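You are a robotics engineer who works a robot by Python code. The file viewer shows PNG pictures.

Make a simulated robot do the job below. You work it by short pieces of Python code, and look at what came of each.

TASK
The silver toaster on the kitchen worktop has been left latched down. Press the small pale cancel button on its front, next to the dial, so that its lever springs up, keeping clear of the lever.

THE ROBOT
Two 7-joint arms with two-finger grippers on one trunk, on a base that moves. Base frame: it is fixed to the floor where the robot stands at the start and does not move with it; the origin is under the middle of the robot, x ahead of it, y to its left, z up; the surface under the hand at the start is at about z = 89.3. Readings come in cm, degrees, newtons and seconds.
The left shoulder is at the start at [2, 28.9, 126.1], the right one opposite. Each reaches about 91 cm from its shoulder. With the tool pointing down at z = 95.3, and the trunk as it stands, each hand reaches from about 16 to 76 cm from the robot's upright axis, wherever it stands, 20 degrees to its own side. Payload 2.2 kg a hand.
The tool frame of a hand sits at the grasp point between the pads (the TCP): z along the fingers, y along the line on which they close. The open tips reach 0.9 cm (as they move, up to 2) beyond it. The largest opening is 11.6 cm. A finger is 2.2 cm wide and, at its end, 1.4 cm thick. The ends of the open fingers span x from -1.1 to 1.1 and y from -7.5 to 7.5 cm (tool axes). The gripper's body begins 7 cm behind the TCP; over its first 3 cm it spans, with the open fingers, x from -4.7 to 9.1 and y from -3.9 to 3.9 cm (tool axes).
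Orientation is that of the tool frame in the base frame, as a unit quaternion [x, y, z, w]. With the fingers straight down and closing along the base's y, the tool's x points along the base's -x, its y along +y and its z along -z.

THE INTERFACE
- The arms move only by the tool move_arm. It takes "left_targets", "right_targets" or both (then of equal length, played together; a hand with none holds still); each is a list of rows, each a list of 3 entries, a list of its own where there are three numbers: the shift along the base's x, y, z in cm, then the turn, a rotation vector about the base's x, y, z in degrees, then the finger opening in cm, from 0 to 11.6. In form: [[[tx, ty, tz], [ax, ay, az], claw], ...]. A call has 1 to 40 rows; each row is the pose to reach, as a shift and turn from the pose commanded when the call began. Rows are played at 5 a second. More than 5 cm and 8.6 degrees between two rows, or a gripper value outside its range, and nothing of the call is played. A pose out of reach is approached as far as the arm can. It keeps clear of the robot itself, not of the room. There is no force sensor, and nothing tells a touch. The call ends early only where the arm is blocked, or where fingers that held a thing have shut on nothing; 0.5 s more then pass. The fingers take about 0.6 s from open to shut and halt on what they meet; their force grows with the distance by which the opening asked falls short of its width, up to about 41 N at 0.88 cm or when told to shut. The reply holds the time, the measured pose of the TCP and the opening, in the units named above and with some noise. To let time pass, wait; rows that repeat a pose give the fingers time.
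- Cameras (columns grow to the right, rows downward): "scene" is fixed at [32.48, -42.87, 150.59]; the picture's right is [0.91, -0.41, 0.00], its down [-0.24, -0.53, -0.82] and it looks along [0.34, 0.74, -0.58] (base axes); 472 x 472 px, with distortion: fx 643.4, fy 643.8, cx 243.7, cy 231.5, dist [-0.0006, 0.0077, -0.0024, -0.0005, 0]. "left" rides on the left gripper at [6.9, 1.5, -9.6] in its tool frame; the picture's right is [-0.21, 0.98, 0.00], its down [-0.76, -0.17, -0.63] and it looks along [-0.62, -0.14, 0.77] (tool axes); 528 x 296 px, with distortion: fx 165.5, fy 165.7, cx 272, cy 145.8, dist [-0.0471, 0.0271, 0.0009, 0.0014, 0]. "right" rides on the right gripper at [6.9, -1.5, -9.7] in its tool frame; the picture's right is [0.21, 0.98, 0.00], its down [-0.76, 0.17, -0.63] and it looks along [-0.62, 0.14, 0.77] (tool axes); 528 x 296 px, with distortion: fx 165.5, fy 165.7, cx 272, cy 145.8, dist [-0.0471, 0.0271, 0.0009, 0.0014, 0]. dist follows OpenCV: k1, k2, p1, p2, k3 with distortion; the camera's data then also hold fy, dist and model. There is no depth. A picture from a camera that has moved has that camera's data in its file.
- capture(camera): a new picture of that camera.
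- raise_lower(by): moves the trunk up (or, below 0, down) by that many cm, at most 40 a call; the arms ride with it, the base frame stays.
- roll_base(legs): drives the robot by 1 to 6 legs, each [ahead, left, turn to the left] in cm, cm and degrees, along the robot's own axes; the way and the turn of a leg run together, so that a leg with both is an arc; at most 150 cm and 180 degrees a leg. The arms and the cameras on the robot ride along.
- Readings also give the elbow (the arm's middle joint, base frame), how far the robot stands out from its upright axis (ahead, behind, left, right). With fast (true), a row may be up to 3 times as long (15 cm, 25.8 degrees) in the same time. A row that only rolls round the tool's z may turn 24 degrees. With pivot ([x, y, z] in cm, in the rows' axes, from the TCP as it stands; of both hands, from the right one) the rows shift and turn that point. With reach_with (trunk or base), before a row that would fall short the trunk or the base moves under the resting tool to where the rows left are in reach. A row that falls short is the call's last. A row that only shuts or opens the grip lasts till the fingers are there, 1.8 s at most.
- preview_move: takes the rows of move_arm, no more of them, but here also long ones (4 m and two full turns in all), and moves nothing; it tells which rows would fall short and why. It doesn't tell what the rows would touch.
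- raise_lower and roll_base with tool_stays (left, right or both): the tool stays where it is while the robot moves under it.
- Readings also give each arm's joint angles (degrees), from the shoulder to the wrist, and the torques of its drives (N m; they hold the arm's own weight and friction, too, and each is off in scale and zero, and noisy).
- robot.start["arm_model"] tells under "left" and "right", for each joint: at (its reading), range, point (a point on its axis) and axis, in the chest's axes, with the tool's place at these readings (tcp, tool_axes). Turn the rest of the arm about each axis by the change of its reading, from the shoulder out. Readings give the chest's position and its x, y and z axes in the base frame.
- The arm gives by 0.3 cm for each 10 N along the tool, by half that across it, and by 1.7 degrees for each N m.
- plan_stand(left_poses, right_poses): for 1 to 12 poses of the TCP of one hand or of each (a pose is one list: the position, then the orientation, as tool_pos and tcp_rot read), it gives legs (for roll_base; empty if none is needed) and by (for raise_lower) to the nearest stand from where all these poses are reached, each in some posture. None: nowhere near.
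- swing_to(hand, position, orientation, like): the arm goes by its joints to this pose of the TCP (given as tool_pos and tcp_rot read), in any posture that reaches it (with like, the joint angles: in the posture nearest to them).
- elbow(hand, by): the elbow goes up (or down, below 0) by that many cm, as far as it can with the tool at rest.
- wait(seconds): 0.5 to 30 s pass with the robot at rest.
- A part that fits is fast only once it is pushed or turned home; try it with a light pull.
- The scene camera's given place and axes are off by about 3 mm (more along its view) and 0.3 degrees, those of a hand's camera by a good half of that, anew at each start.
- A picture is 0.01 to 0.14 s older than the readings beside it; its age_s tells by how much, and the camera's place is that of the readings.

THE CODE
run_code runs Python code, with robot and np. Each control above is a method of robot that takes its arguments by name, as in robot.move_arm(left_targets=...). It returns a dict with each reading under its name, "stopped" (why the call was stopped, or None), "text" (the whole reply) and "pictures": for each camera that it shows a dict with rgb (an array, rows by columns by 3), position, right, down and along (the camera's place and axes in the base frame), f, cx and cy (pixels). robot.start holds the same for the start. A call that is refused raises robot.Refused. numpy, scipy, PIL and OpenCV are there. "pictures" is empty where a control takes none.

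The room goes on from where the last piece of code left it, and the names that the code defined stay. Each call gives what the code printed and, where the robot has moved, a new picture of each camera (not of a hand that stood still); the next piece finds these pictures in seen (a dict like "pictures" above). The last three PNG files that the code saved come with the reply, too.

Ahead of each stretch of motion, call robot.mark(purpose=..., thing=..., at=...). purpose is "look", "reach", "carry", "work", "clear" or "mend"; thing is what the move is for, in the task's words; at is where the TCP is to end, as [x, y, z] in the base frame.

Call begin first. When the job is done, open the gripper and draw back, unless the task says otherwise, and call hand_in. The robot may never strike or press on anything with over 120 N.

Request:
begin()

```text
The code runs in /workdir/runs/start0.
t: 0.0
left_tool_pos: [52.48, 26.63, 111.04]
left_tcp_rot: [0.0, 1.0, 0.0, -0.001]
left_opening: 11.44
left_joint angles: [143.7, -0.9, 2.7, 98.7, -1.2, -44.9, 3.6]
left_joint torques: [20.72, 0.48, -0.62, -6.22, -0.15, 0.05, 0.1]
left_elbow: [25.74, 28.03, 153.65]
right_tool_pos: [45.57, -12.7, 117.43]
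right_tcp_rot: [-0.001, 1.0, 0.0, 0.001]
right_opening: 11.46
right_joint angles: [154.3, -3.0, 23.4, 105.1, -9.7, -50.3, 28.7]
right_joint torques: [14.77, 3.32, 2.44, -6.83, 0.04, -0.32, -0.08]
right_elbow: [20.47, -25.73, 157.53]
trunk travel left (down, up): [-40.4, 8.6]
robot x, y, heading: [0.24, -0.16, -0.2]
stands out: [57.3, 27.4, 34.8, 34.8]
chest position: [0.46, 0.07, 126.09]
chest axes: [[1.0, 0.0, -0.004], [0.0, 1.0, -0.0006], [0.004, 0.0006, 1.0]]
at 0 s; pictures: scene, right, left
```

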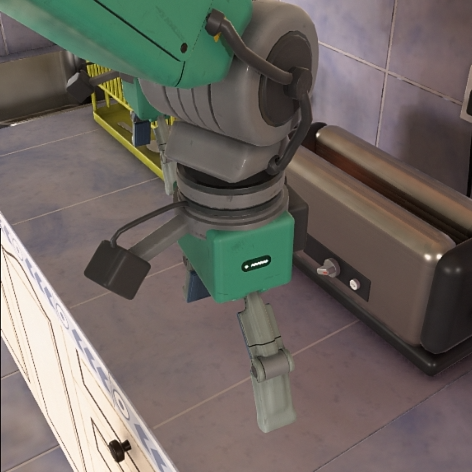

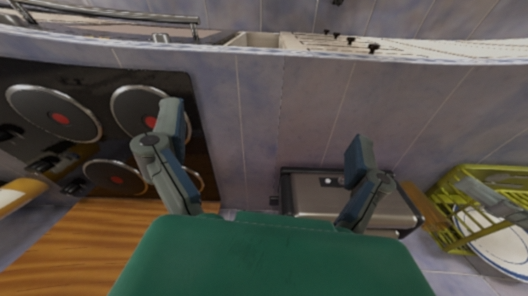

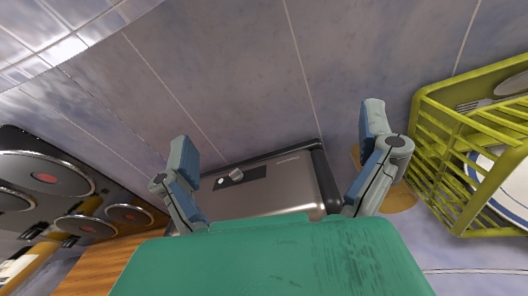

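```python
from PIL import Image
import cv2
P=robot.start['pictures']
for k,v in P.items():
    print(k,{a:(b if a!='rgb' else b.shape) for a,b in v.items()})
def crop(p,box,s,name):
    im=Image.fromarray(p['rgb']).crop(box); im=im.resize((im.width*s,im.height*s),Image.BICUBIC); im.save(name)
crop(P['scene'],(272,110,472,390),4,'a.png')
crop(P['left'],(160,120,360,240),6,'b.png')
crop(P['right'],(250,140,450,260),6,'c.png')
print(robot.start['arm_model'])
```

```text
scene {'position': array([ 32.48, -42.87, 150.59]), 'right': array([ 0.9099, -0.4147,  0.    ]), 'down': array([-0.24  , -0.5267, -0.8155]), 'along': array([ 0.3382,  0.7421, -0.5788]), 'f': 643.4, 'cx': 243.7, 'cy': 231.5, 'fy': 643.8, 'dist': array([-0.0006,  0.0077, -0.0024, -0.0005,  0.    ]), 'model': 'radial', 'age_s': 0.041, 'rgb': (472, 472, 3)}
right {'position': array([ 38.58, -14.31, 127.17]), 'right': array([-2.162e-01,  9.763e-01,  1.000e-04]), 'down': array([0.757 , 0.1675, 0.6316]), 'along': array([ 0.6167,  0.1366, -0.7753]), 'f': 165.5, 'cx': 272.0, 'cy': 145.8, 'fy': 165.7, 'dist': array([-0.0471,  0.0271,  0.0009,  0.0014,  0.    ]), 'model': 'radial', 'age_s': 0.035, 'rgb': (296, 528, 3)}
left {'position': array([ 45.5 ,  28.44, 120.6 ]), 'right': array([ 2.141e-01,  9.768e-01, -9.000e-04]), 'down': array([ 0.757 , -0.1653,  0.6323]), 'along': array([ 0.6174, -0.136 , -0.7747]), 'f': 165.5, 'cx': 272.0, 'cy': 145.8, 'fy': 165.7, 'dist': array([-0.0471,  0.0271,  0.0009,  0.0014,  0.    ]), 'model': 'radial', 'age_s': 0.044, 'rgb': (296, 528, 3)}
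{'left': {'at': [143.73, -0.95, 2.73, 98.69, -1.23, -44.88, 3.63], 'range': [[-66.0, 170.0], [-23.0, 147.0], [-147.0, 147.0], [2.0, 144.0], [-164.0, 164.0], [-115.0, 115.0], [-172.0, 172.0]], 'point': [[1.49, 21.49, 0.12], [1.49, 28.78, 0.13], [7.91, 28.6, 8.96], [25.43, 28.01, 27.72], [35.25, 27.46, 22.37], [51.45, 26.45, 6.29], [51.49, 26.46, 0.79]], 'axis': [[0.0, -1.0, -0.0006], [-0.8086, -0.0004, 0.5883], [-0.5883, 0.0171, -0.8085], [0.0483, 0.9987, -0.0141], [-0.7091, 0.0442, 0.7037], [-0.0634, -0.998, -0.0012], [-0.0069, -0.0007, 1.0]], 'slides': [False, False, False, False, False, False, False], 'tcp': [51.59, 26.47, -14.47], 'tool_axes': [[-1.0, 0.0001, -0.0069], [0.0001, 1.0, 0.0007], [0.0069, 0.0007, -1.0]]}, 'right': {'at': [154.28, -3.02, 23.38, 105.08, -9.74, -50.29, 28.65], 'range': [[-66.0, 170.0], [-23.0, 147.0], [-147.0, 147.0], [2.0, 144.0], [-164.0, 164.0], [-115.0, 115.0], [-172.0, 172.0]], 'point': [[1.49, -21.64, 0.1], [1.49, -28.93, 0.09], [6.18, -28.37, 9.94], [19.69, -25.8, 31.61], [28.96, -21.35, 27.18], [44.49, -12.91, 12.7], [44.53, -12.91, 7.2]], 'axis': [[0.0, -1.0, -0.0006], [0.9027, 0.0003, -0.4303], [0.4297, 0.0522, 0.9015], [-0.379, 0.9165, 0.1276], [0.6796, 0.3693, -0.6339], [0.4798, -0.8774, 0.0033], [0.0073, 0.0003, -1.0]], 'slides': [False, False, False, False, False, False, False], 'tcp': [44.64, -12.9, -8.06], 'tool_axes': [[-1.0, -0.0004, -0.0073], [-0.0004, 1.0, 0.0002], [0.0073, 0.0003, -1.0]]}}
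at 0 s; pictures: a.png, b.png, c.png
```

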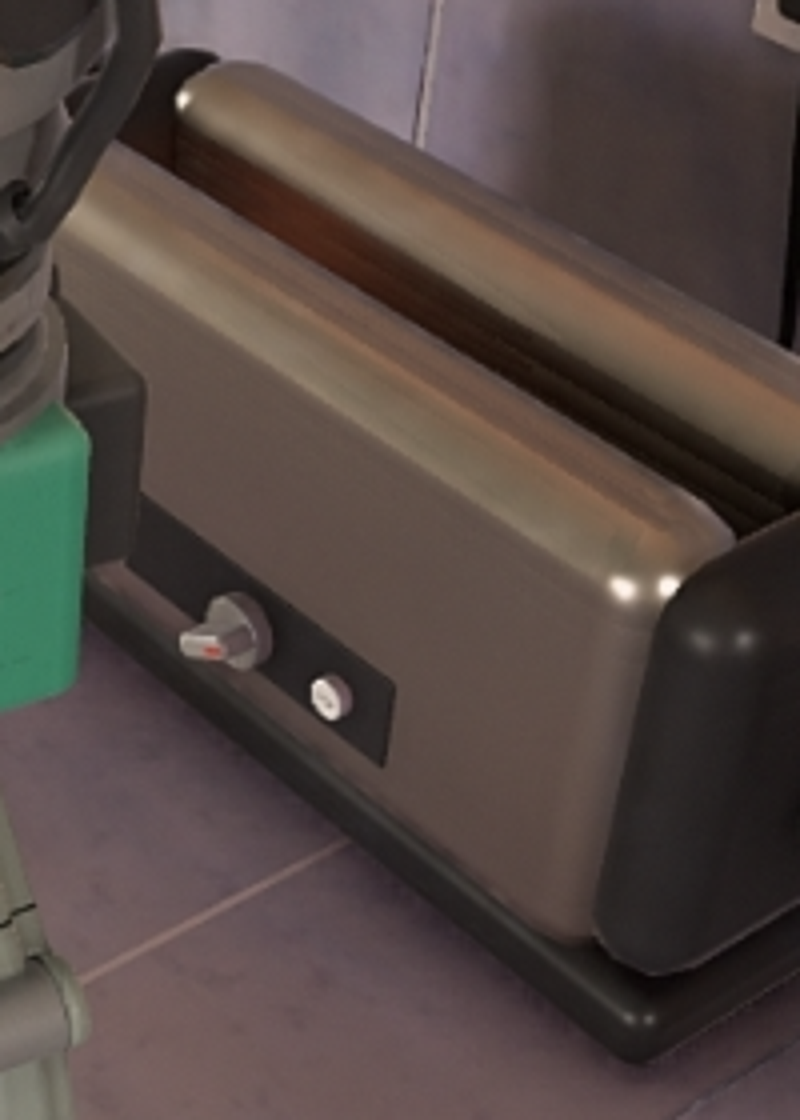

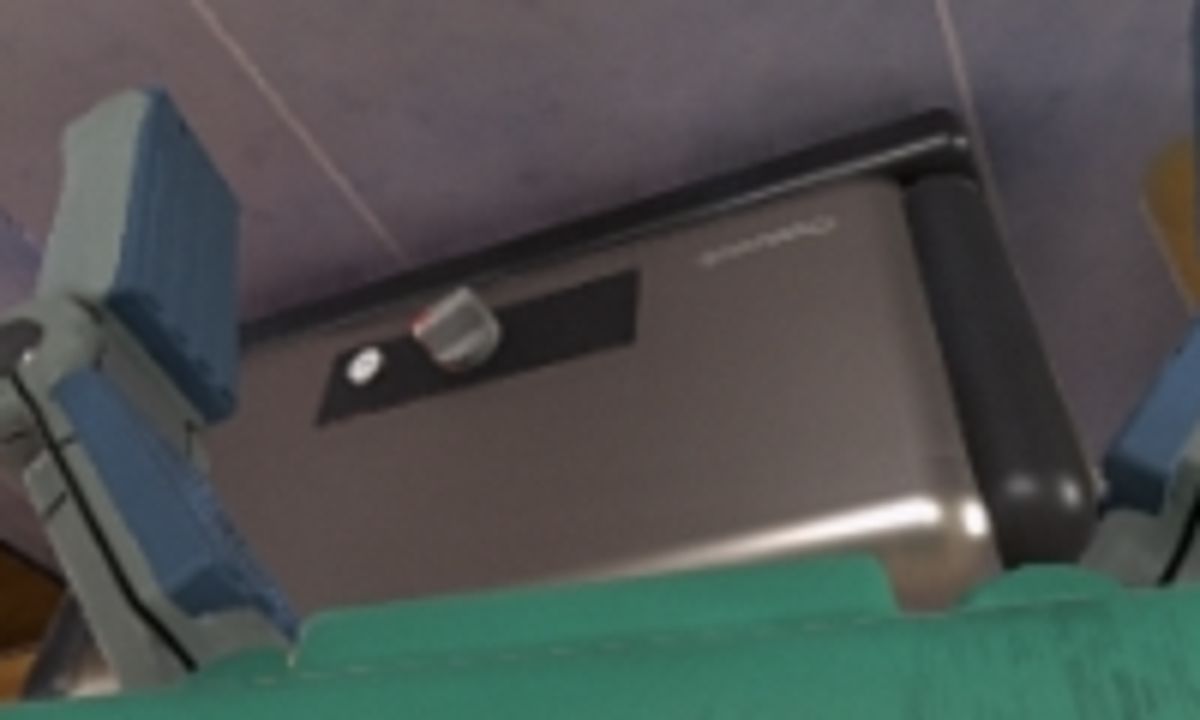

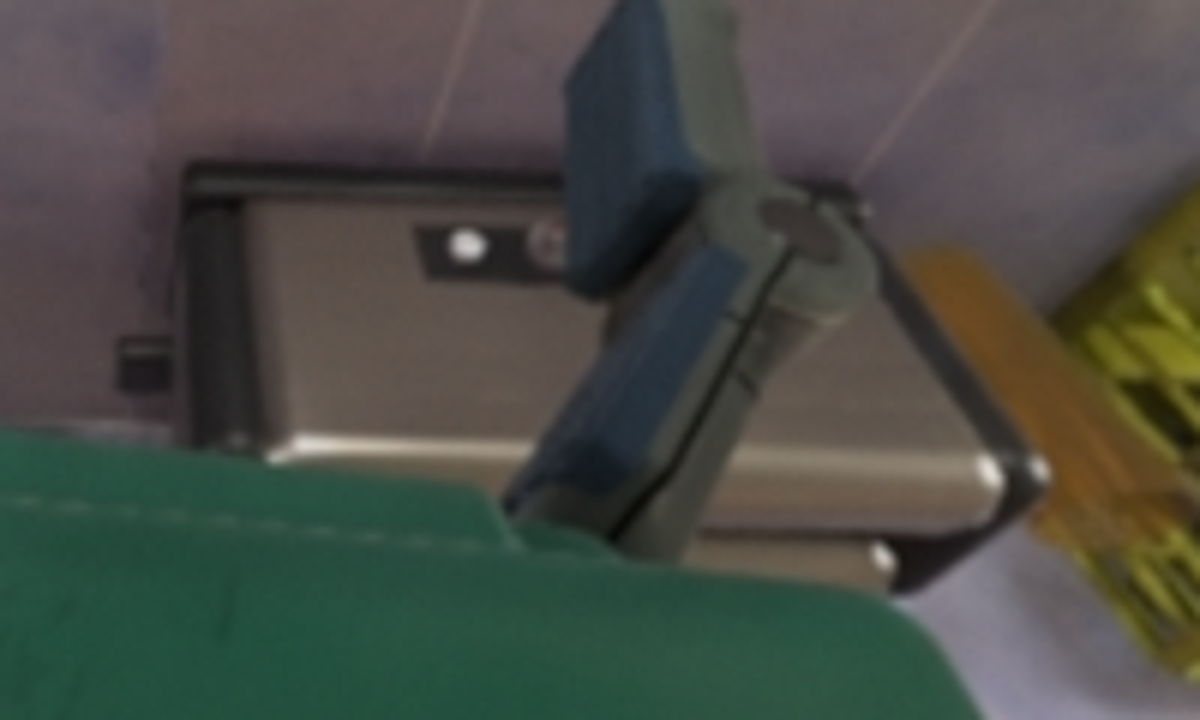

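```python
def ray(p,uv):
    K=np.array([[p['f'],0,p['cx']],[0,p.get('fy',p['f']),p['cy']],[0,0,1]])
    n=cv2.undistortPointsIter(np.array([[uv]],float),K,np.array(p['dist'],float),None,None,(3,100,1e-9))[0,0]
    d=n[0]*p['right']+n[1]*p['down']+p['along']
    return np.array(p['position'],float),d/np.linalg.norm(d)
def proj(p,X):
    X=np.atleast_2d(X)-p['position']
    c=np.stack([X@p['right'],X@p['down'],X@p['along']],1)
    K=np.array([[p['f'],0,p['cx']],[0,p.get('fy',p['f']),p['cy']],[0,0,1]])
    return cv2.projectPoints(c,np.zeros(3),np.zeros(3),K,np.array(p['dist'],float))[0][:,0]
def tri(obs):
    A=np.zeros((3,3));b=np.zeros(3);R=[]
    for p,uv in obs:
        o,d=ray(p,uv);M=np.eye(3)-np.outer(d,d);A+=M;b+=M@o;R.append((o,M))
    X=np.linalg.solve(A,b)
    return X.round(2),[round(float(np.linalg.norm(M@(X-o))),2) for o,M in R]
def onz(p,uv,z):
    o,d=ray(p,uv);return (o+d*(z-o[2])/d[2]).round(2)
S=lambda x,y:(P['scene'],(272+x/4-.5,110+y/4-.5))
L=lambda x,y:(P['left'],(160+x/6-.5,120+y/6-.5))
Rr=lambda x,y:(P['right'],(250+x/6-.5,140+y/6-.5))
print('button',tri([S(325,698),L(365,365),Rr(467,244)]))
print('panel top R',tri([S(394,685),L(316,428),Rr(428,281)]))
print('panel bot R',tri([S(386,768),L(337,354),Rr(414,224)]))
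print('dial tip',tri([S(202,646),L(443,312)]))
for n,o in [('base R',S(640,1062)),('base mid',S(350,838)),('base',S(90,622)),('baseL',L(945,107)),('base',L(400,270)),('base',L(245,325)),('b',Rr(187,160)),('b',Rr(560,173)),('b',Rr(850,183))]:
    print(n,onz(*o,89.3),onz(*o,90))
print('lever',[onz(*Rr(145,365),z) for z in (92,95,98)])
for uv in [(0,225),(85,330),(170,470)]: print('edge',onz(P['scene'],uv,89.3))
```

```text
button (array([72.56, 10.11, 96.02]), [0.19, 0.08, 0.21])
panel top R (array([73.63,  8.05, 97.8 ]), [0.18, 0.13, 0.2])
panel bot R (array([73.61,  8.  , 94.29]), [0.08, 0.03, 0.1])
dial tip (array([70.19, 14.3 , 96.12]), [0.08, 0.08])
base R [76.82 -2.35 89.3 ] [76.31 -2.81 90.  ]
base mid [74.13 10.08 89.3 ] [73.65  9.48 90.  ]
base [71.63 24.44 89.3 ] [71.18 23.67 90.  ]
baseL [70.19 33.82 89.3 ] [69.64 33.7  90.  ]
base [74.16  9.44 89.3 ] [73.52  9.87 90.  ]
base [76.1   0.68 89.3 ] [75.42  1.3  90.  ]
b [76.49 -3.   89.3 ] [75.79 -3.21 90.  ]
b [73.05 17.58 89.3 ] [72.42 16.99 90.  ]
b [70.27 34.27 89.3 ] [69.69 33.37 90.  ]
lever [array([92.25, -1.79, 92.  ]), array([87.67, -2.86, 95.  ]), array([83.09, -3.93, 98.  ])]
edge [32.06 54.21 89.3 ]
edge [39.18 23.64 89.3 ]
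edge [42.54 -1.58 89.3 ]
at 0 s; pictures: none, as the robot has not moved
```

```python
from scipy.spatial.transform import Rotation as Rot
B=np.array([72.56,10.11,96.02]); yaw=np.radians(9.6)
n=np.array([np.cos(yaw),np.sin(yaw),0]); t=np.array([-n[1],n[0],0]); up=np.array([0,0,1.])
def Rtool(p):
    p=np.radians(p); z=n*np.cos(p)-up*np.sin(p); y=t; x=np.cross(y,z)
    return Rot.from_matrix(np.stack([x,y,z],1))
p0=np.array(robot.start['left_tool_pos']); R0=Rot.from_quat(robot.start['left_tcp_rot'])
def mk(p0,R0,p1,R1,N,g0,g1):
    rv=(R1*R0.inv()).as_rotvec(degrees=True); rows=[]
    for i in range(1,N+1):
        u=i/N; s=u*u*(3-2*u); g=g0+(g1-g0)*min(1,u/0.6)
        rows.append([((p1-p0)*s).tolist(),(rv*s).tolist(),float(max(0,g))])
    return rows
pre=B-6*n+0.3*up
for pitch in (35,40,45):
    rows=mk(p0,R0,pre,Rtool(pitch),13,11.4,0)
    r=robot.preview_move(left_targets=rows); print(pitch,r)
print(pre,proj(P['scene'],[B,pre,B-4*n]))
```

```text
35 {'stopped': None, 'text': 'every row is in reach', 'every row is in reach': '', 'pictures': {}}
40 {'stopped': None, 'text': 'every row is in reach', 'every row is in reach': '', 'pictures': {}}
45 {'stopped': None, 'text': 'every row is in reach', 'every row is in reach': '', 'pictures': {}}
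[66.64402378  9.10938752 96.32      ] [[354.07154694 284.60583   ]
 [318.84172132 299.95316444]
 [330.73857197 295.89859989]]
at 0 s; pictures: scene
```

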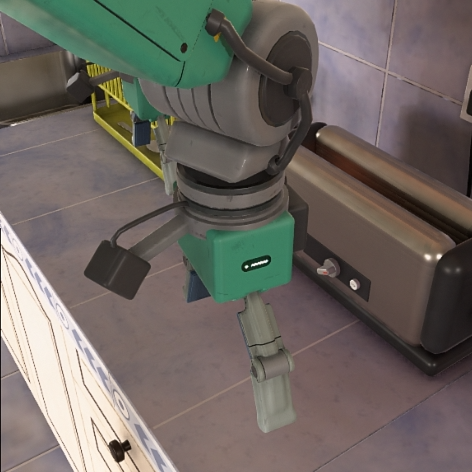

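```python
M=robot.start['arm_model']['left']; cp=np.array(robot.start['chest position']); ca=np.array(robot.start['chest axes']).T
def fk(q):
    T=np.eye(4);pts=[];ax=[]
    for i in range(7):
        a=np.array(M['axis'][i]);p=np.array(M['point'][i])
        pts.append(ca@(T[:3,:3]@p+T[:3,3])+cp);ax.append(ca@T[:3,:3]@a)
        Rm=Rot.from_rotvec(a*np.radians(q[i]-M['at'][i])).as_matrix()
        Ti=np.eye(4);Ti[:3,:3]=Rm;Ti[:3,3]=p-Rm@p;T=T@Ti
    return ca@(T[:3,:3]@M['tcp']+T[:3,3])+cp,Rot.from_matrix(ca@T[:3,:3]@np.array(M['tool_axes']).T),np.array(pts),np.array(ax)
def ik(q,p,R):
    q=q.copy()
    for _ in range(60):
        x,Rc,pts,ax=fk(q)
        e=np.r_[(p-x)/30,(R*Rc.inv()).as_rotvec()]
        J=np.r_[np.cross(ax,x-pts).T/30,ax.T]
        q+=np.degrees(J.T@np.linalg.solve(J@J.T+1e-4*np.eye(6),e))*0.5
    return q
for pitch in (35,45):
    q=np.array(M['at']);print(pitch)
    for r in mk(p0,R0,pre,Rtool(pitch),13,11.4,0):
        q=ik(q,p0+r[0],Rot.from_rotvec(r[1],degrees=True)*R0);f=fk(q);print(q.round(0),f[2][3].round(0),f[2][5].round(0))
```

```text
35
[143.  -1.   3.  98.  -1. -44.   4.] [ 27.  28. 153.] [ 52.  26. 132.]
[142.  -2.   3.  98.  -1. -40.   5.] [ 27.  27. 153.] [ 52.  25. 131.]
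[141.  -4.   3.  99.  -0. -35.   7.] [ 27.  26. 153.] [ 52.  24. 130.]
[140.  -7.   4. 100.   1. -28.   9.] [ 27.  24. 152.] [ 51.  22. 128.]
[138. -11.   4. 101.   2. -20.  12.] [ 28.  22. 151.] [ 51.  20. 126.]
[136. -16.   3. 100.   4. -11.  16.] [ 28.  19. 149.] [ 50.  18. 123.]
[133. -22.   1.  99.   6.  -4.  19.] [ 29.  15. 147.] [ 50.  16. 121.]
[130. -29.  -2.  98.  10.   3.  23.] [ 29.  11. 144.] [ 50.  13. 118.]
[125. -36.  -7.  95.  15.   7.  27.] [ 28.   8. 141.] [ 50.  11. 115.]
[120. -42. -13.  91.  20.  10.  29.] [ 27.   5. 137.] [ 50.   9. 112.]
[115. -47. -20.  88.  25.  11.  31.] [ 26.   3. 134.] [ 50.   8. 110.]
[110. -50. -26.  86.  30.  12.  31.] [ 26.   2. 132.] [ 50.   7. 109.]
[108. -51. -28.  85.  32.  12.  31.] [ 26.   1. 131.] [ 50.   6. 108.]
45
[142.  -1.   3.  98.  -1. -44.   4.] [ 27.  28. 153.] [ 52.  26. 132.]
[142.  -2.   3.  98.  -1. -41.   5.] [ 27.  27. 153.] [ 52.  25. 131.]
[141.  -4.   3.  98.  -0. -37.   7.] [ 27.  26. 152.] [ 52.  24. 130.]
[139.  -7.   4.  98.   1. -31.   9.] [ 28.  24. 152.] [ 52.  22. 128.]
[137. -10.   4.  98.   2. -24.  12.] [ 28.  22. 150.] [ 52.  20. 126.]
[135. -15.   3.  97.   3. -18.  15.] [ 29.  20. 149.] [ 52.  18. 124.]
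[132. -19.   2.  96.   5. -12.  19.] [ 29.  17. 147.] [ 52.  16. 122.]
[129. -25.  -1.  94.   7.  -7.  22.] [ 30.  14. 145.] [ 52.  13. 119.]
[126. -30.  -4.  91.  10.  -2.  26.] [ 29.  11. 142.] [ 52.  11. 117.]
[122. -36.  -9.  88.  13.   0.  29.] [ 29.   8. 139.] [ 52.   9. 114.]
[118. -40. -13.  85.  16.   2.  32.] [ 28.   6. 137.] [ 52.   8. 113.]
[115. -43. -17.  83.  18.   2.  34.] [ 28.   5. 135.] [ 52.   7. 111.]
[114. -44. -19.  82.  19.   2.  34.] [ 28.   4. 134.] [ 52.   7. 111.]
at 0 s; pictures: none, as the robot has not moved
```

```python
def ik2(q,p,R,q2):
    q=q.copy();q[1]=q2
    for _ in range(100):
        x,Rc,pts,ax=fk(q)
        e=np.r_[(p-x)/30,(R*Rc.inv()).as_rotvec()]
        J=np.r_[np.cross(ax,x-pts).T/30,ax.T];J[:,1]=0
        q+=np.degrees(J.T@np.linalg.solve(J@J.T+1e-4*np.eye(6),e))*0.5
    return q
for pitch,q2 in ((40,-1),(40,-15),(45,-15)):
    q=np.array(M['at']);print(pitch,q2)
    for i,r in enumerate(mk(p0,R0,pre,Rtool(pitch),14,11.4,0)):
        q=ik2(q,p0+r[0],Rot.from_rotvec(r[1],degrees=True)*R0,q2*(i+1)/14);f=fk(q);print(q.round(0),f[2][3].round(0),f[2][5].round(0))
```

```text
40 -1
[142.  -0.   4.  98.  -3. -44.   6.] [ 27.  29. 153.] [ 52.  26. 132.]
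[142.  -0.   5.  98.  -5. -41.   8.] [ 27.  28. 153.] [ 52.  26. 131.]
[141.  -0.   7.  99.  -9. -37.  13.] [ 27.  28. 153.] [ 52.  24. 130.]
[139.  -0.   9.  99. -15. -32.  21.] [ 28.  28. 152.] [ 52.  23. 129.]
[137.  -0.  12.  99. -26. -27.  33.] [ 29.  28. 151.] [ 51.  21. 127.]
[135.  -0.  15.  99. -44. -23.  52.] [ 30.  28. 150.] [ 51.  19. 125.]
[131.  -0.  19.  98. -68. -22.  76.] [ 31.  28. 148.] [ 51.  17. 123.]
[127.  -1.  22.  97. -89. -26.  97.] [ 33.  27. 146.] [ 51.  15. 120.]
[ 122.   -1.   26.   95. -104.  -31.  110.] [ 34.  27. 143.] [ 51.  13. 118.]
[ 117.   -1.   29.   92. -113.  -37.  118.] [ 36.  27. 141.] [ 51.  11. 115.]
[ 113.   -1.   32.   89. -120.  -43.  122.] [ 36.  27. 138.] [ 51.   9. 113.]
[ 109.   -1.   34.   86. -125.  -47.  123.] [ 37.  27. 136.] [ 51.   8. 111.]
[ 106.   -1.   36.   84. -128.  -50.  124.] [ 38.  26. 134.] [ 51.   7. 110.]
[ 105.   -1.   37.   84. -129.  -51.  124.] [ 38.  26. 133.] [ 51.   6. 110.]
40 -15
[143.  -1.   3.  98.  -1. -44.   4.] [ 27.  28. 153.] [ 52.  26. 132.]
[142.  -2.   3.  98.  -1. -41.   5.] [ 27.  27. 153.] [ 52.  26. 131.]
[141.  -3.   4.  99.  -2. -37.   8.] [ 27.  27. 153.] [ 52.  24. 130.]
[140.  -4.   5.  99.  -5. -31.  12.] [ 28.  26. 152.] [ 52.  23. 129.]
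[138.  -5.   7.  99. -11. -25.  21.] [ 28.  25. 151.] [ 51.  21. 127.]
[136.  -6.  10.  99. -25. -19.  37.] [ 29.  24. 150.] [ 51.  19. 125.]
[133.  -8.  12.  98. -50. -16.  63.] [ 30.  23. 148.] [ 51.  17. 123.]
[129.  -9.  14.  97. -79. -17.  94.] [ 32.  23. 147.] [ 51.  15. 120.]
[126. -10.  16.  95. -99. -21. 115.] [ 33.  22. 145.] [ 51.  13. 118.]
[ 122.  -11.   18.   92. -110.  -26.  126.] [ 34.  21. 142.] [ 51.  11. 115.]
[ 118.  -12.   19.   89. -116.  -31.  132.] [ 35.  20. 140.] [ 51.   9. 113.]
[ 115.  -13.   20.   86. -119.  -35.  135.] [ 35.  20. 139.] [ 51.   8. 111.]
[ 113.  -14.   20.   84. -121.  -37.  137.] [ 35.  19. 137.] [ 51.   7. 110.]
[ 113.  -15.   19.   84. -121.  -37.  138.] [ 35.  18. 137.] [ 51.   6. 110.]
45 -15
[142.  -1.   3.  98.  -1. -44.   4.] [ 27.  28. 153.] [ 52.  26. 132.]
[142.  -2.   3.  98.  -1. -42.   5.] [ 27.  27. 153.] [ 52.  26. 131.]
[141.  -3.   4.  98.  -2. -38.   7.] [ 27.  27. 152.] [ 52.  24. 130.]
[140.  -4.   5.  98.  -4. -33.  12.] [ 28.  26. 152.] [ 52.  23. 129.]
[138.  -5.   7.  98.  -9. -27.  19.] [ 29.  25. 151.] [ 52.  21. 127.]
[135.  -6.   9.  98. -20. -22.  32.] [ 29.  24. 150.] [ 52.  19. 125.]
[133.  -8.  12.  97. -38. -18.  52.] [ 31.  23. 148.] [ 52.  17. 123.]
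[129.  -9.  14.  95. -62. -17.  77.] [ 32.  23. 147.] [ 52.  15. 121.]
[126. -10.  16.  93. -83. -19.  99.] [ 33.  22. 145.] [ 52.  13. 118.]
[122. -11.  17.  90. -97. -23. 113.] [ 34.  21. 143.] [ 52.  11. 116.]
[ 119.  -12.   18.   87. -105.  -27.  121.] [ 34.  20. 141.] [ 52.   9. 114.]
[ 116.  -13.   19.   85. -109.  -30.  126.] [ 35.  20. 139.] [ 52.   8. 112.]
[ 114.  -14.   19.   83. -111.  -31.  128.] [ 35.  19. 138.] [ 52.   7. 111.]
[ 114.  -15.   18.   82. -112.  -31.  130.] [ 35.  18. 138.] [ 52.   7. 111.]
at 0 s; pictures: none, as the robot has not moved
```

```python
R1=Rtool(42)
robot.mark(purpose="reach",thing="cancel button",at=pre.round(1).tolist())
r=robot.move_arm(left_targets=mk(p0,R0,pre,R1,15,11.4,0))
print(r['text'])
Q=r['pictures']
crop(Q['scene'],(280,235,400,335),9,'a.png')
crop(Q['left'],(180,70,340,200),7,'b.png')
print(proj(Q['left'],[B,r['left_tool_pos']]))
```

```text
t: 5.9
left_tool_pos: [66.75, 8.95, 96.4]
left_tcp_rot: [-0.077, 0.909, 0.034, 0.407]
left_opening: 0.01
left_joint angles: [109.0, -3.6, 33.0, 84.9, -124.7, -46.9, 126.0]
left_joint torques: [24.1, 1.4, 4.76, -4.22, -0.59, -0.48, 0.1]
left_elbow: [37.06, 24.92, 135.51]
right_tool_pos: [45.62, -12.87, 117.33]
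right_tcp_rot: [-0.001, 1.0, 0.001, 0.0]
right_opening: 11.46
right_joint angles: [154.4, -3.0, 23.4, 105.1, -9.7, -50.4, 28.7]
right_joint torques: [14.32, 3.61, 2.53, -6.81, 0.04, -0.32, -0.08]
right_elbow: [20.47, -25.73, 157.53]
left joints allow a turn about the tool's z of: [90.0, -90.0]
trunk travel left (down, up): [-40.4, 8.6]
robot x, y, heading: [0.24, -0.16, -0.2]
stands out: [69.0, 27.4, 35.2, 34.9]
chest position: [0.57, -0.05, 125.9]
chest axes: [[1.0, 0.0, -0.0044], [0.0, 1.0, 0.0002], [0.0044, -0.0002, 1.0]]
Traceback (most recent call last):
  File "code6", line 7, in <module>
    crop(Q['scene'],(280,235,400,335),9,'a.png')
         ~^^^^^^^^^
KeyError: 'scene'
at 6 s; pictures: scene, left
```

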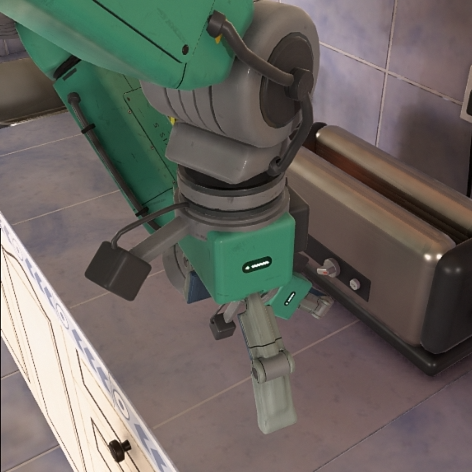

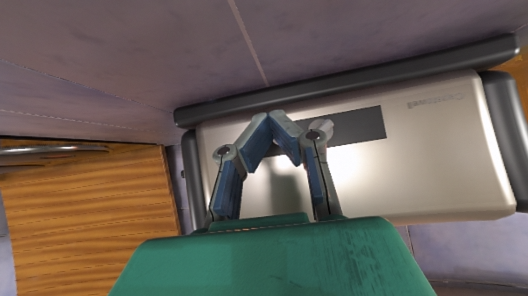

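```python
Q=dict(seen); Q['right']=robot.capture(camera='right')['pictures']['right']
crop(Q['scene'],(280,235,400,335),9,'a.png')
crop(Q['left'],(190,70,350,200),7,'b.png')
crop(Q['right'],(270,120,390,220),9,'c.png')
for k in Q: print(k,proj(Q[k],[B,r['left_tool_pos']]),Q[k]['position'])
```

```text
scene [[354.07154694 284.60583   ]
 [320.24382629 300.00732268]] [ 32.48 -42.87 150.59]
right [[328.43472411 181.16387321]
 [334.00556499 168.17935651]] [ 38.49 -14.35 127.  ]
left [[278.41165887 138.21306082]
 [268.62696216 137.40060288]] [54.6   8.7  97.73]
at 6 s; pictures: a.png, b.png, c.png
```

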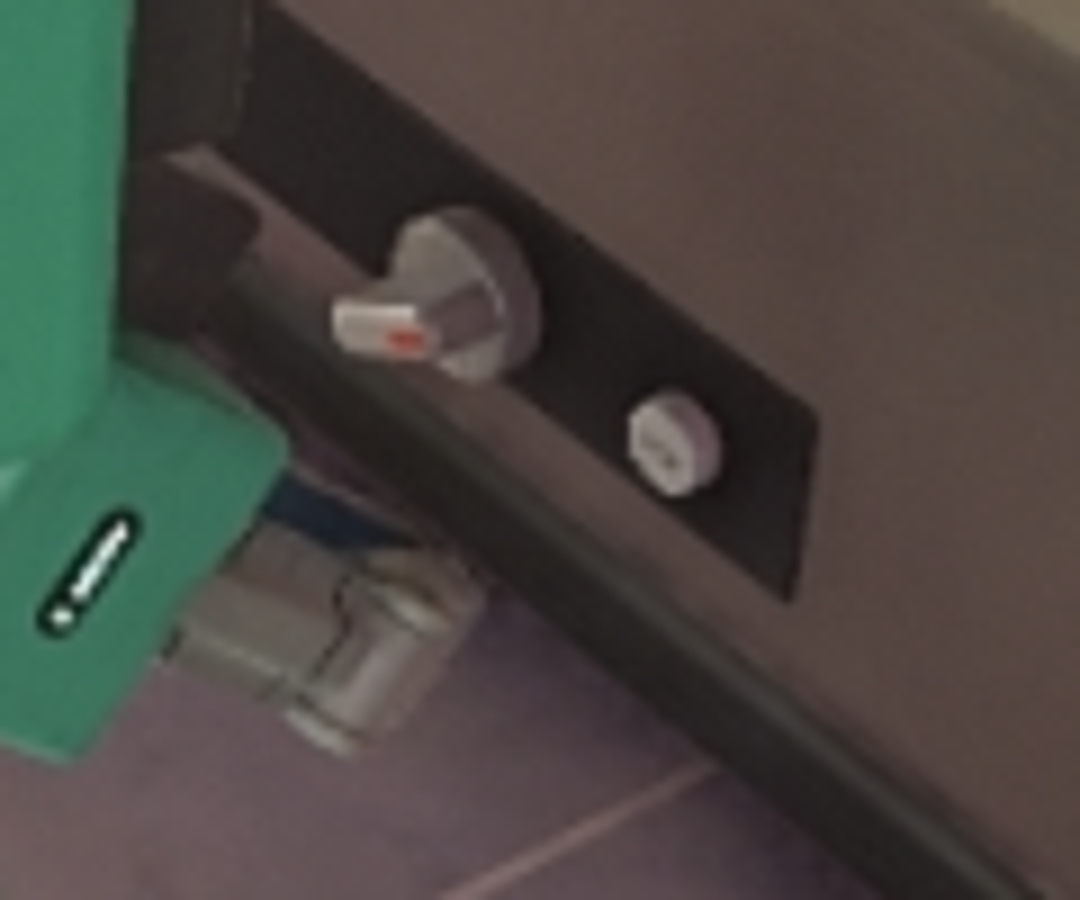

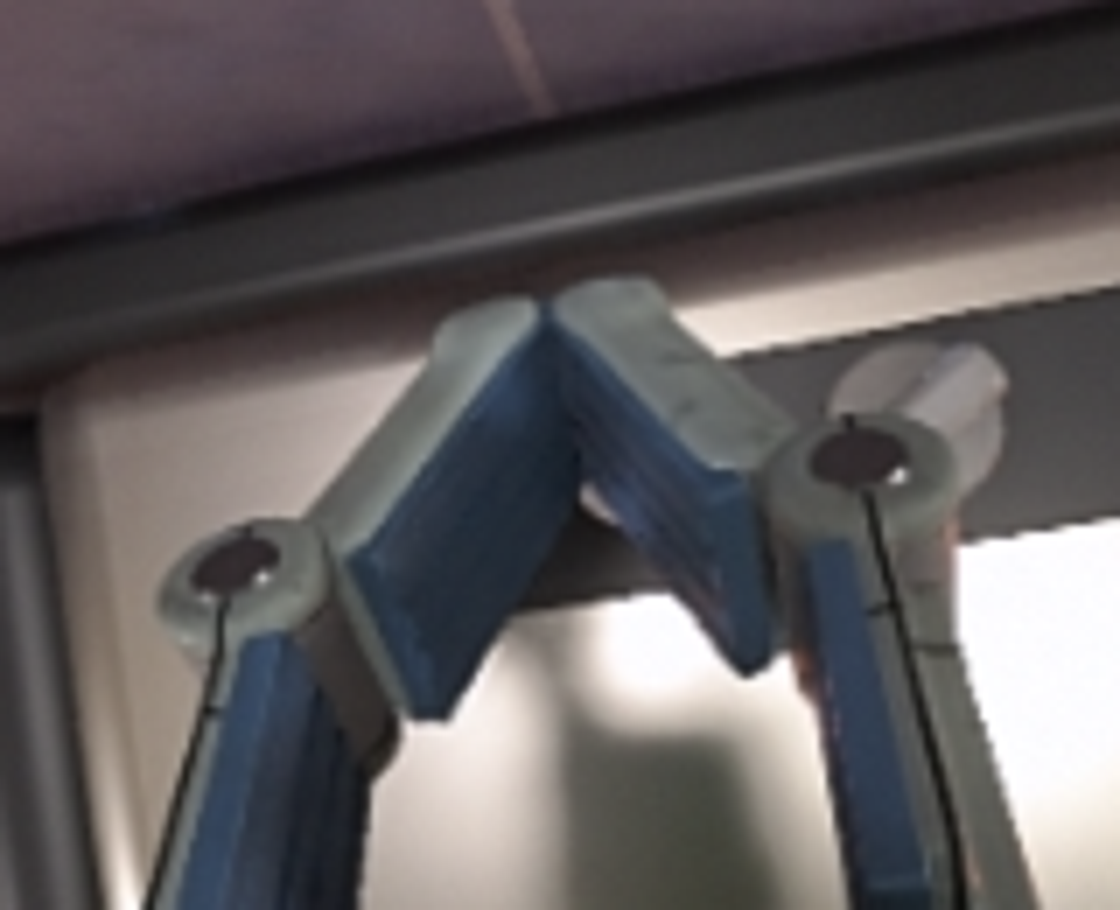

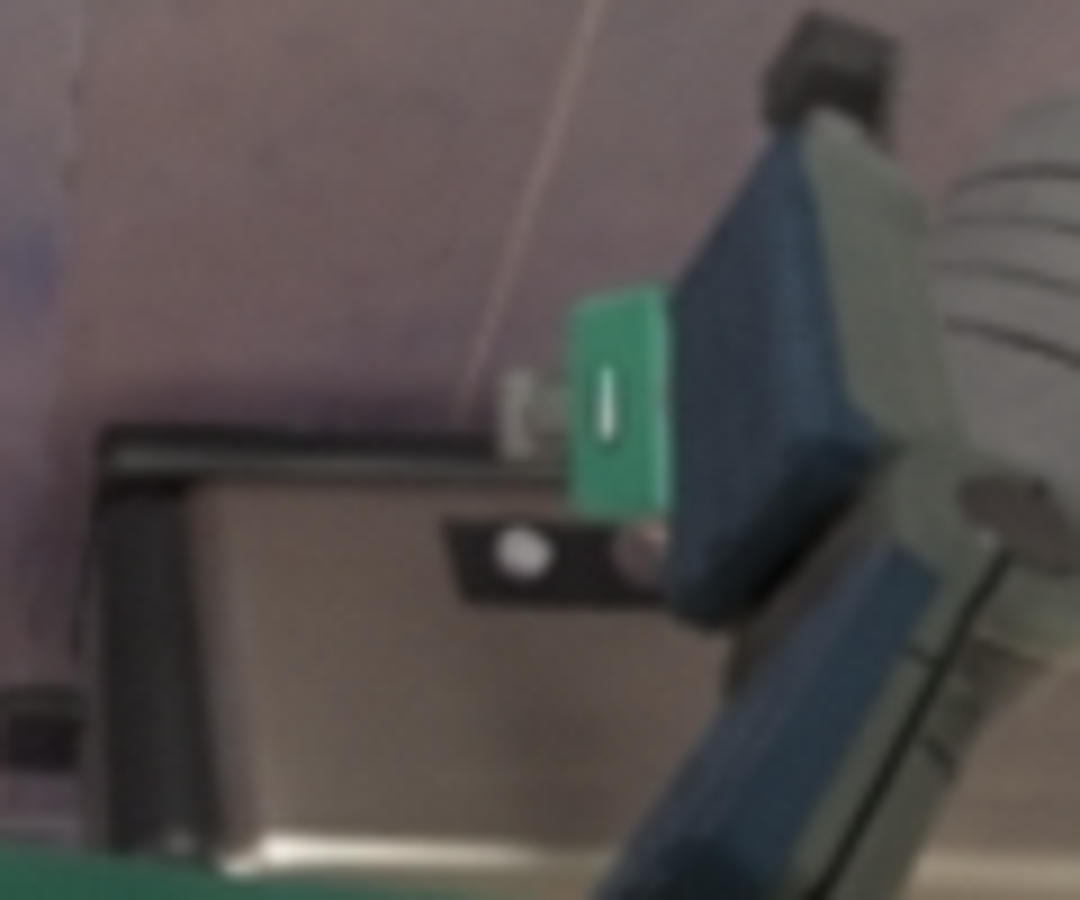

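```python
pc=np.array(r['left_tool_pos']);Rc=Rot.from_quat(r['left_tcp_rot'])
S2=lambda x,y:(Q['scene'],(280+x/9-.5,235+y/9-.5))
L2=lambda x,y:(Q['left'],(190+x/7-.5,70+y/7-.5))
R2=lambda x,y:(Q['right'],(270+x/9-.5,120+y/9-.5))
def intool(ob,ax,val):
    o,d=ray(*ob);o=Rc.inv().apply(o-pc);d=Rc.inv().apply(d);return (o+d*(val-o[ax])/d[ax]).round(2)
print('cam',Rc.inv().apply(Q['left']['position']-pc))
print('seam lo',intool(L2(547,305),0,1.1),intool(L2(547,305),1,0))
print('seam hi',intool(L2(581,485),0,-1.1),intool(L2(581,485),1,0))
for nm,uv,x in [('tipL in',(585,280),1.1),('tipL out',(650,278),1.1),('tipR in',(510,298),1.1),('tipR out',(440,322),1.1),('L back',(790,415),1.1),('knL',(858,458),1.3),('knL out',(955,450),1.3),('knR',(236,566),1.3),('pad base lo',(735,480),1.1),('pad base hi',(745,675),-1.1)]:
    print(nm,intool(L2(*uv),0,x))
F=lambda X:(np.array([n,t,up])@(np.array(X)-B)).round(2)
X=tri([S2(661,448),L(365,365),R2(522,550)]);print('button',X,F(X[0]))
X=tri([S2(335,318),L2(985,362),L(463,290)]);print('dial far-end',X,F(X[0]))
print('dial near end',F(tri([S2(432,340),L(415,330)])[0]))
crop(Q['left'],(340,85,420,155),10,'a.png')
print('tcp',F(pc))
```

```text
cam [ 7.01260631  1.79149489 -9.85229916]
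seam lo [1.1  0.15 1.67] [0.55 0.   2.74]
seam hi [-1.1   0.06  1.25] [-1.37  0.    1.61]
tipL in [1.1  0.58 2.09]
tipL out [1.1  1.32 1.83]
tipR in [ 1.1  -0.29  2.02]
tipR out [ 1.1  -1.09  1.78]
L back [ 1.1   2.42 -1.27]
knL [ 1.3   2.83 -2.33]
knL out [ 1.3   3.56 -2.44]
knR [ 1.3  -2.48 -2.32]
pad base lo [ 1.1   1.84 -2.07]
pad base hi [-1.1   1.64 -2.2 ]
button (array([72.57, 10.08, 95.95]), [0.2, 0.11, 0.24]) [ 0.   -0.03 -0.07]
dial far-end (array([69.91, 15.13, 95.55]), [0.15, 0.14, 0.02]) [-1.78  5.39 -0.47]
dial near end [-1.63  3.45  0.6 ]
tcp [-5.92 -0.17  0.38]
at 6 s; pictures: a.png
```

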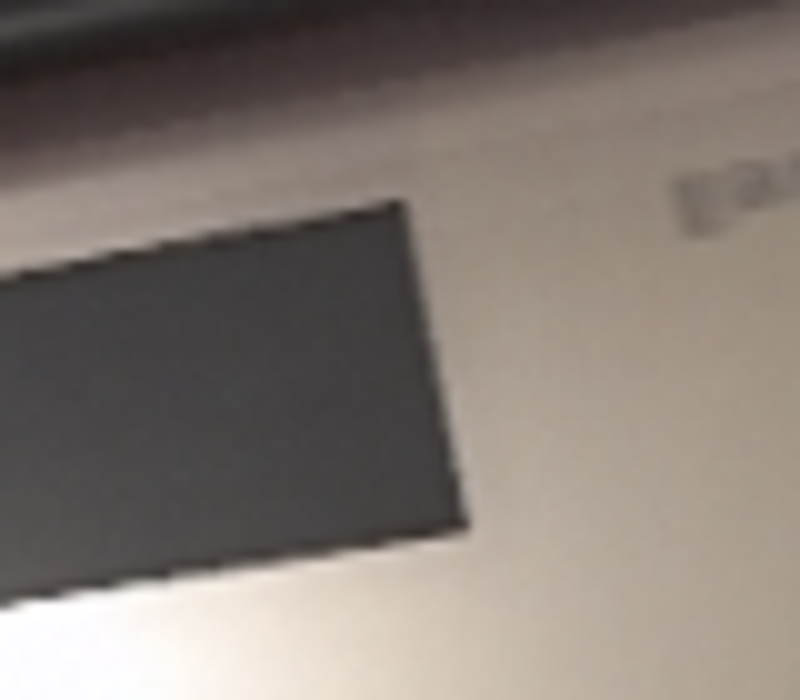

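```python
cs=[robot.capture(camera='left') for _ in range(6)]
print(cs[0].keys())
cpos=np.array([c['pictures']['left']['position'] for c in cs]);print(cpos)
if 'left_tool_pos' in cs[0]: print([F(c['left_tool_pos']) for c in cs])
Lm=dict(cs[-1]['pictures']['left'])
for k in ('position','right','down','along'): Lm[k]=np.mean([c['pictures']['left'][k] for c in cs],0)
L3=lambda x,y:(Lm,(340+x/10-.5,85+y/10-.5))
L4=lambda x,y:(Lm,(190+x/7-.5,70+y/7-.5))
a=tri([L3(406,200),L(641,267)]);b=tri([L3(468,528),L(635,343)]);print(a,F(a[0]),b,F(b[0]))
def onn(ob,v):
    o,d=ray(*ob);return F(o+d*(v-(o-B)@n)/(d@n))
for uv in [(725,358),(1115,288),(515,615),(660,595),(1115,520)]: print(uv,onn(L4(*uv),0.65))
for uv in [(581,493),(590,512),(612,524)]: print('btn rim',onn(L4(*uv),0))
print(F([73.63,8.05,97.8]),F([73.61,8,94.29]))
```

```text
dict_keys(['stopped', 'text', 'taken', 'pictures'])
[[54.6   8.7  97.73]
 [54.6   8.7  97.73]
 [54.6   8.7  97.73]
 [54.6   8.7  97.73]
 [54.6   8.7  97.73]
 [54.6   8.7  97.73]]
(array([71.46, 21.4 , 94.22]), [0.03, 0.03]) [ 0.8  11.32 -1.8 ] (array([71.48, 21.31, 97.82]), [0.02, 0.02]) [ 0.8  11.22  1.8 ]
(725, 358) [ 0.65  1.89 -1.72]
(1115, 288) [ 0.65  7.96 -1.7 ]
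(515, 615) [ 0.65 -2.15  1.8 ]
(660, 595) [0.65 0.24 1.85]
(1115, 520) [0.65 7.32 1.83]
btn rim [-0.   -0.67  0.08]
btn rim [ 0.   -0.58  0.39]
btn rim [-0.   -0.27  0.64]
[ 0.71 -2.21  1.78] [ 0.68 -2.26 -1.73]
at 6 s; pictures: none, as the robot has not moved
```

```python
robot.mark(purpose="work",thing="cancel button",at=(pre+4.3*n+0.15*up).round(1).tolist())
ds=[0.6,1.6,2.6,3.3,3.7,4.0,4.2,4.3]
r=robot.move_arm(left_targets=[[(d*n+0.15*min(1,d/2.6)*up).tolist(),[0,0,0],0] for d in ds])
print(r['text'],F(r['left_tool_pos']))
W={k:robot.capture(camera=k)['pictures'][k] for k in ('scene','left','right')}
crop(W['scene'],(272,110,472,390),4,'a.png')
crop(W['left'],(190,70,350,200),7,'b.png')
crop(W['right'],(250,140,450,260),6,'c.png')
```

```text
t: 8.0
left_tool_pos: [70.81, 9.69, 96.55]
left_tcp_rot: [-0.077, 0.909, 0.034, 0.407]
left_opening: 0.01
left_joint angles: [106.4, -3.9, 31.9, 75.4, -119.9, -42.2, 118.1]
left_joint torques: [25.55, 1.9, 3.3, -5.31, -0.88, -0.58, 0.16]
left_elbow: [37.52, 24.62, 133.86]
right_tool_pos: [45.62, -12.89, 117.33]
right_tcp_rot: [-0.001, 1.0, 0.001, 0.0]
right_opening: 11.46
right_joint angles: [154.4, -3.1, 23.4, 105.1, -9.7, -50.4, 28.7]
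right_joint torques: [14.36, 3.36, 2.49, -6.87, 0.03, -0.31, -0.09]
right_elbow: [20.47, -25.73, 157.53]
left joints allow a turn about the tool's z of: [120.0, -100.0]
trunk travel left (down, up): [-40.4, 8.6]
robot x, y, heading: [0.24, -0.16, -0.2]
stands out: [73.1, 27.4, 35.1, 34.9]
chest position: [0.58, -0.07, 125.9]
chest axes: [[1.0, 0.0, -0.0045], [0.0, 1.0, 0.0003], [0.0045, -0.0003, 1.0]] [-1.8  -0.12  0.53]
at 8 s; pictures: scene, left, a.png, b.png, c.png
```

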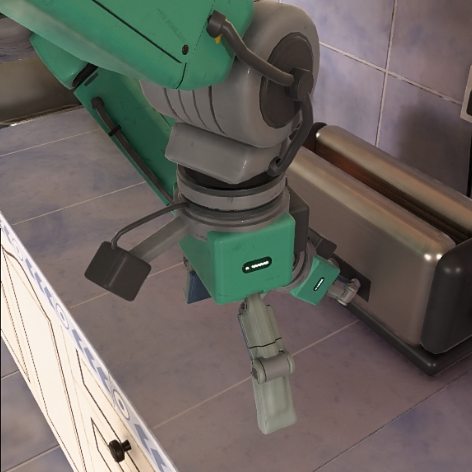

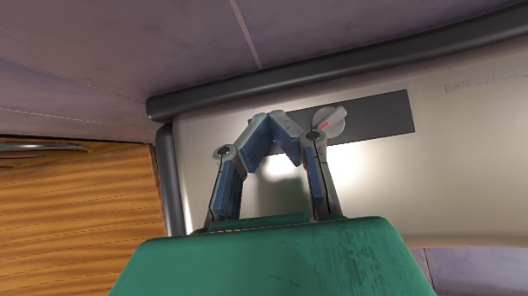

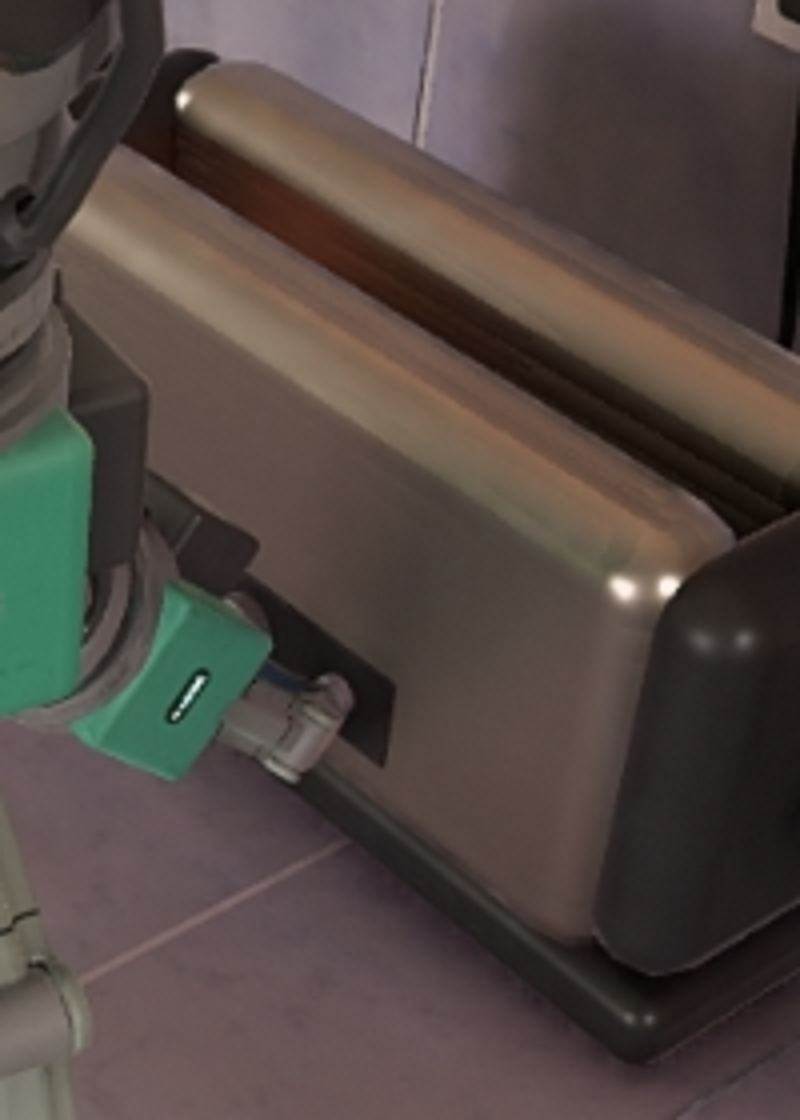

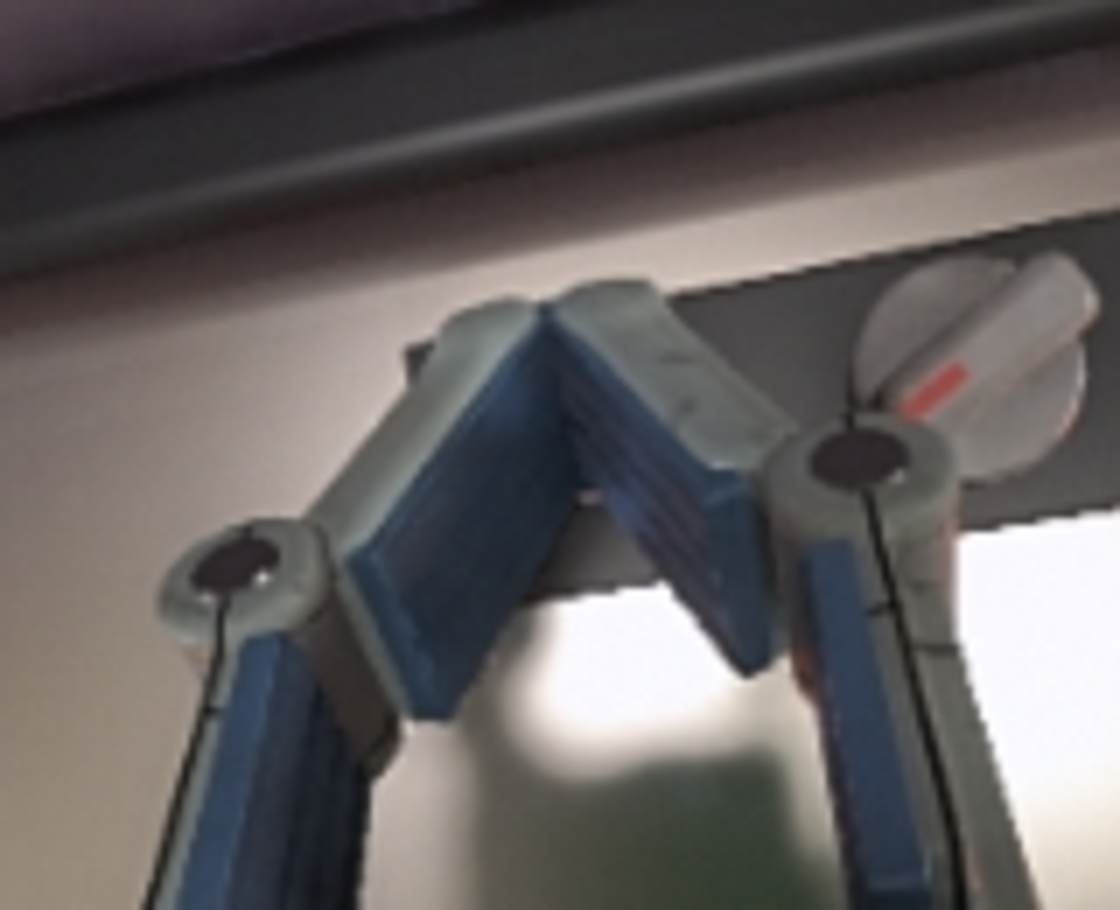

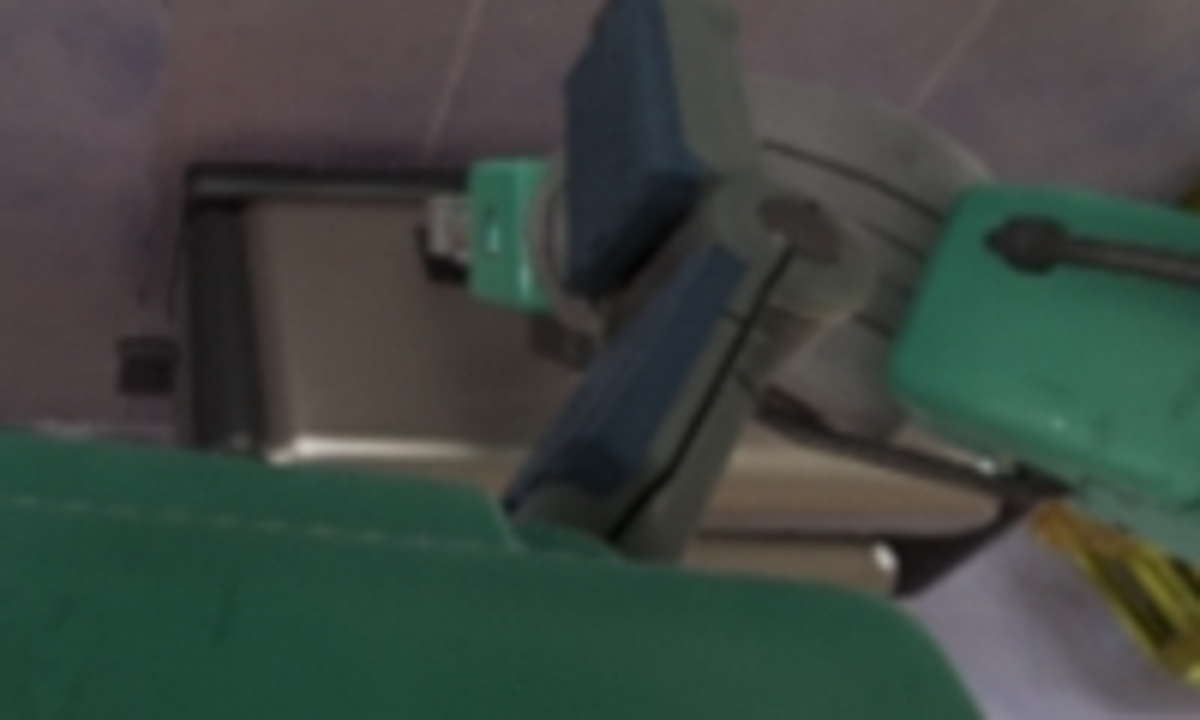

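```python
def avg(k,N=8):
    cs=[robot.capture(camera=k)['pictures'][k] for _ in range(N)];d=dict(cs[-1]);d['rgb']=np.mean([c['rgb'] for c in cs],0).astype(np.uint8);return d
Ws=avg('scene');Wl=avg('left')
box=(330,265,378,310)
ims=[Image.fromarray(np.clip(p['rgb']*1.6,0,255).astype(np.uint8)).crop(box).resize((48*14,45*14),Image.BICUBIC) for p in (Q['scene'],Ws)]
Image.fromarray(np.hstack([np.array(i) for i in ims])).save('a.png')
crop(Wl,(245,100,305,160),14,'b.png')
L5=lambda x,y:(Wl,(190+x/7-.5,70+y/7-.5))
print(onn(L5(404,346),0.7),onn(L5(590,503),0),onn(L5(590,503),0.3))
print('dial',onn(L5(855,385),0),onn(L5(1085,360),0),onn(L5(897,408),-1.65),onn(L5(1098,300),-1.65))
pc=np.array(r['left_tool_pos']);Rc=Rot.from_quat(r['left_tcp_rot'])
for v in ([-1.1,.45,2.05],[-1.1,1.3,1.8],[-1.1,2.4,-1.3],[-1.3,3.5,-2.4]): print(F(pc+Rc.apply(v)))
print(F(Wl['position']),F(Q['left']['position']))
```

```text
[ 0.7  -2.16 -1.8 ] [-0.   -0.    0.69] [ 0.3  -0.04  0.67]
dial [ 0.    3.31 -0.14] [0.   5.9  0.05] [-1.65  3.49  0.41] [-1.65  5.63 -0.32]
[ 0.47  0.33 -0.02]
[0.28 1.18 0.15]
[-2.04  2.28  2.21]
[-2.72  3.38  3.1 ]
[-13.79   1.67   1.81] [-17.94   1.6    1.71]
at 8 s; pictures: a.png, b.png
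```

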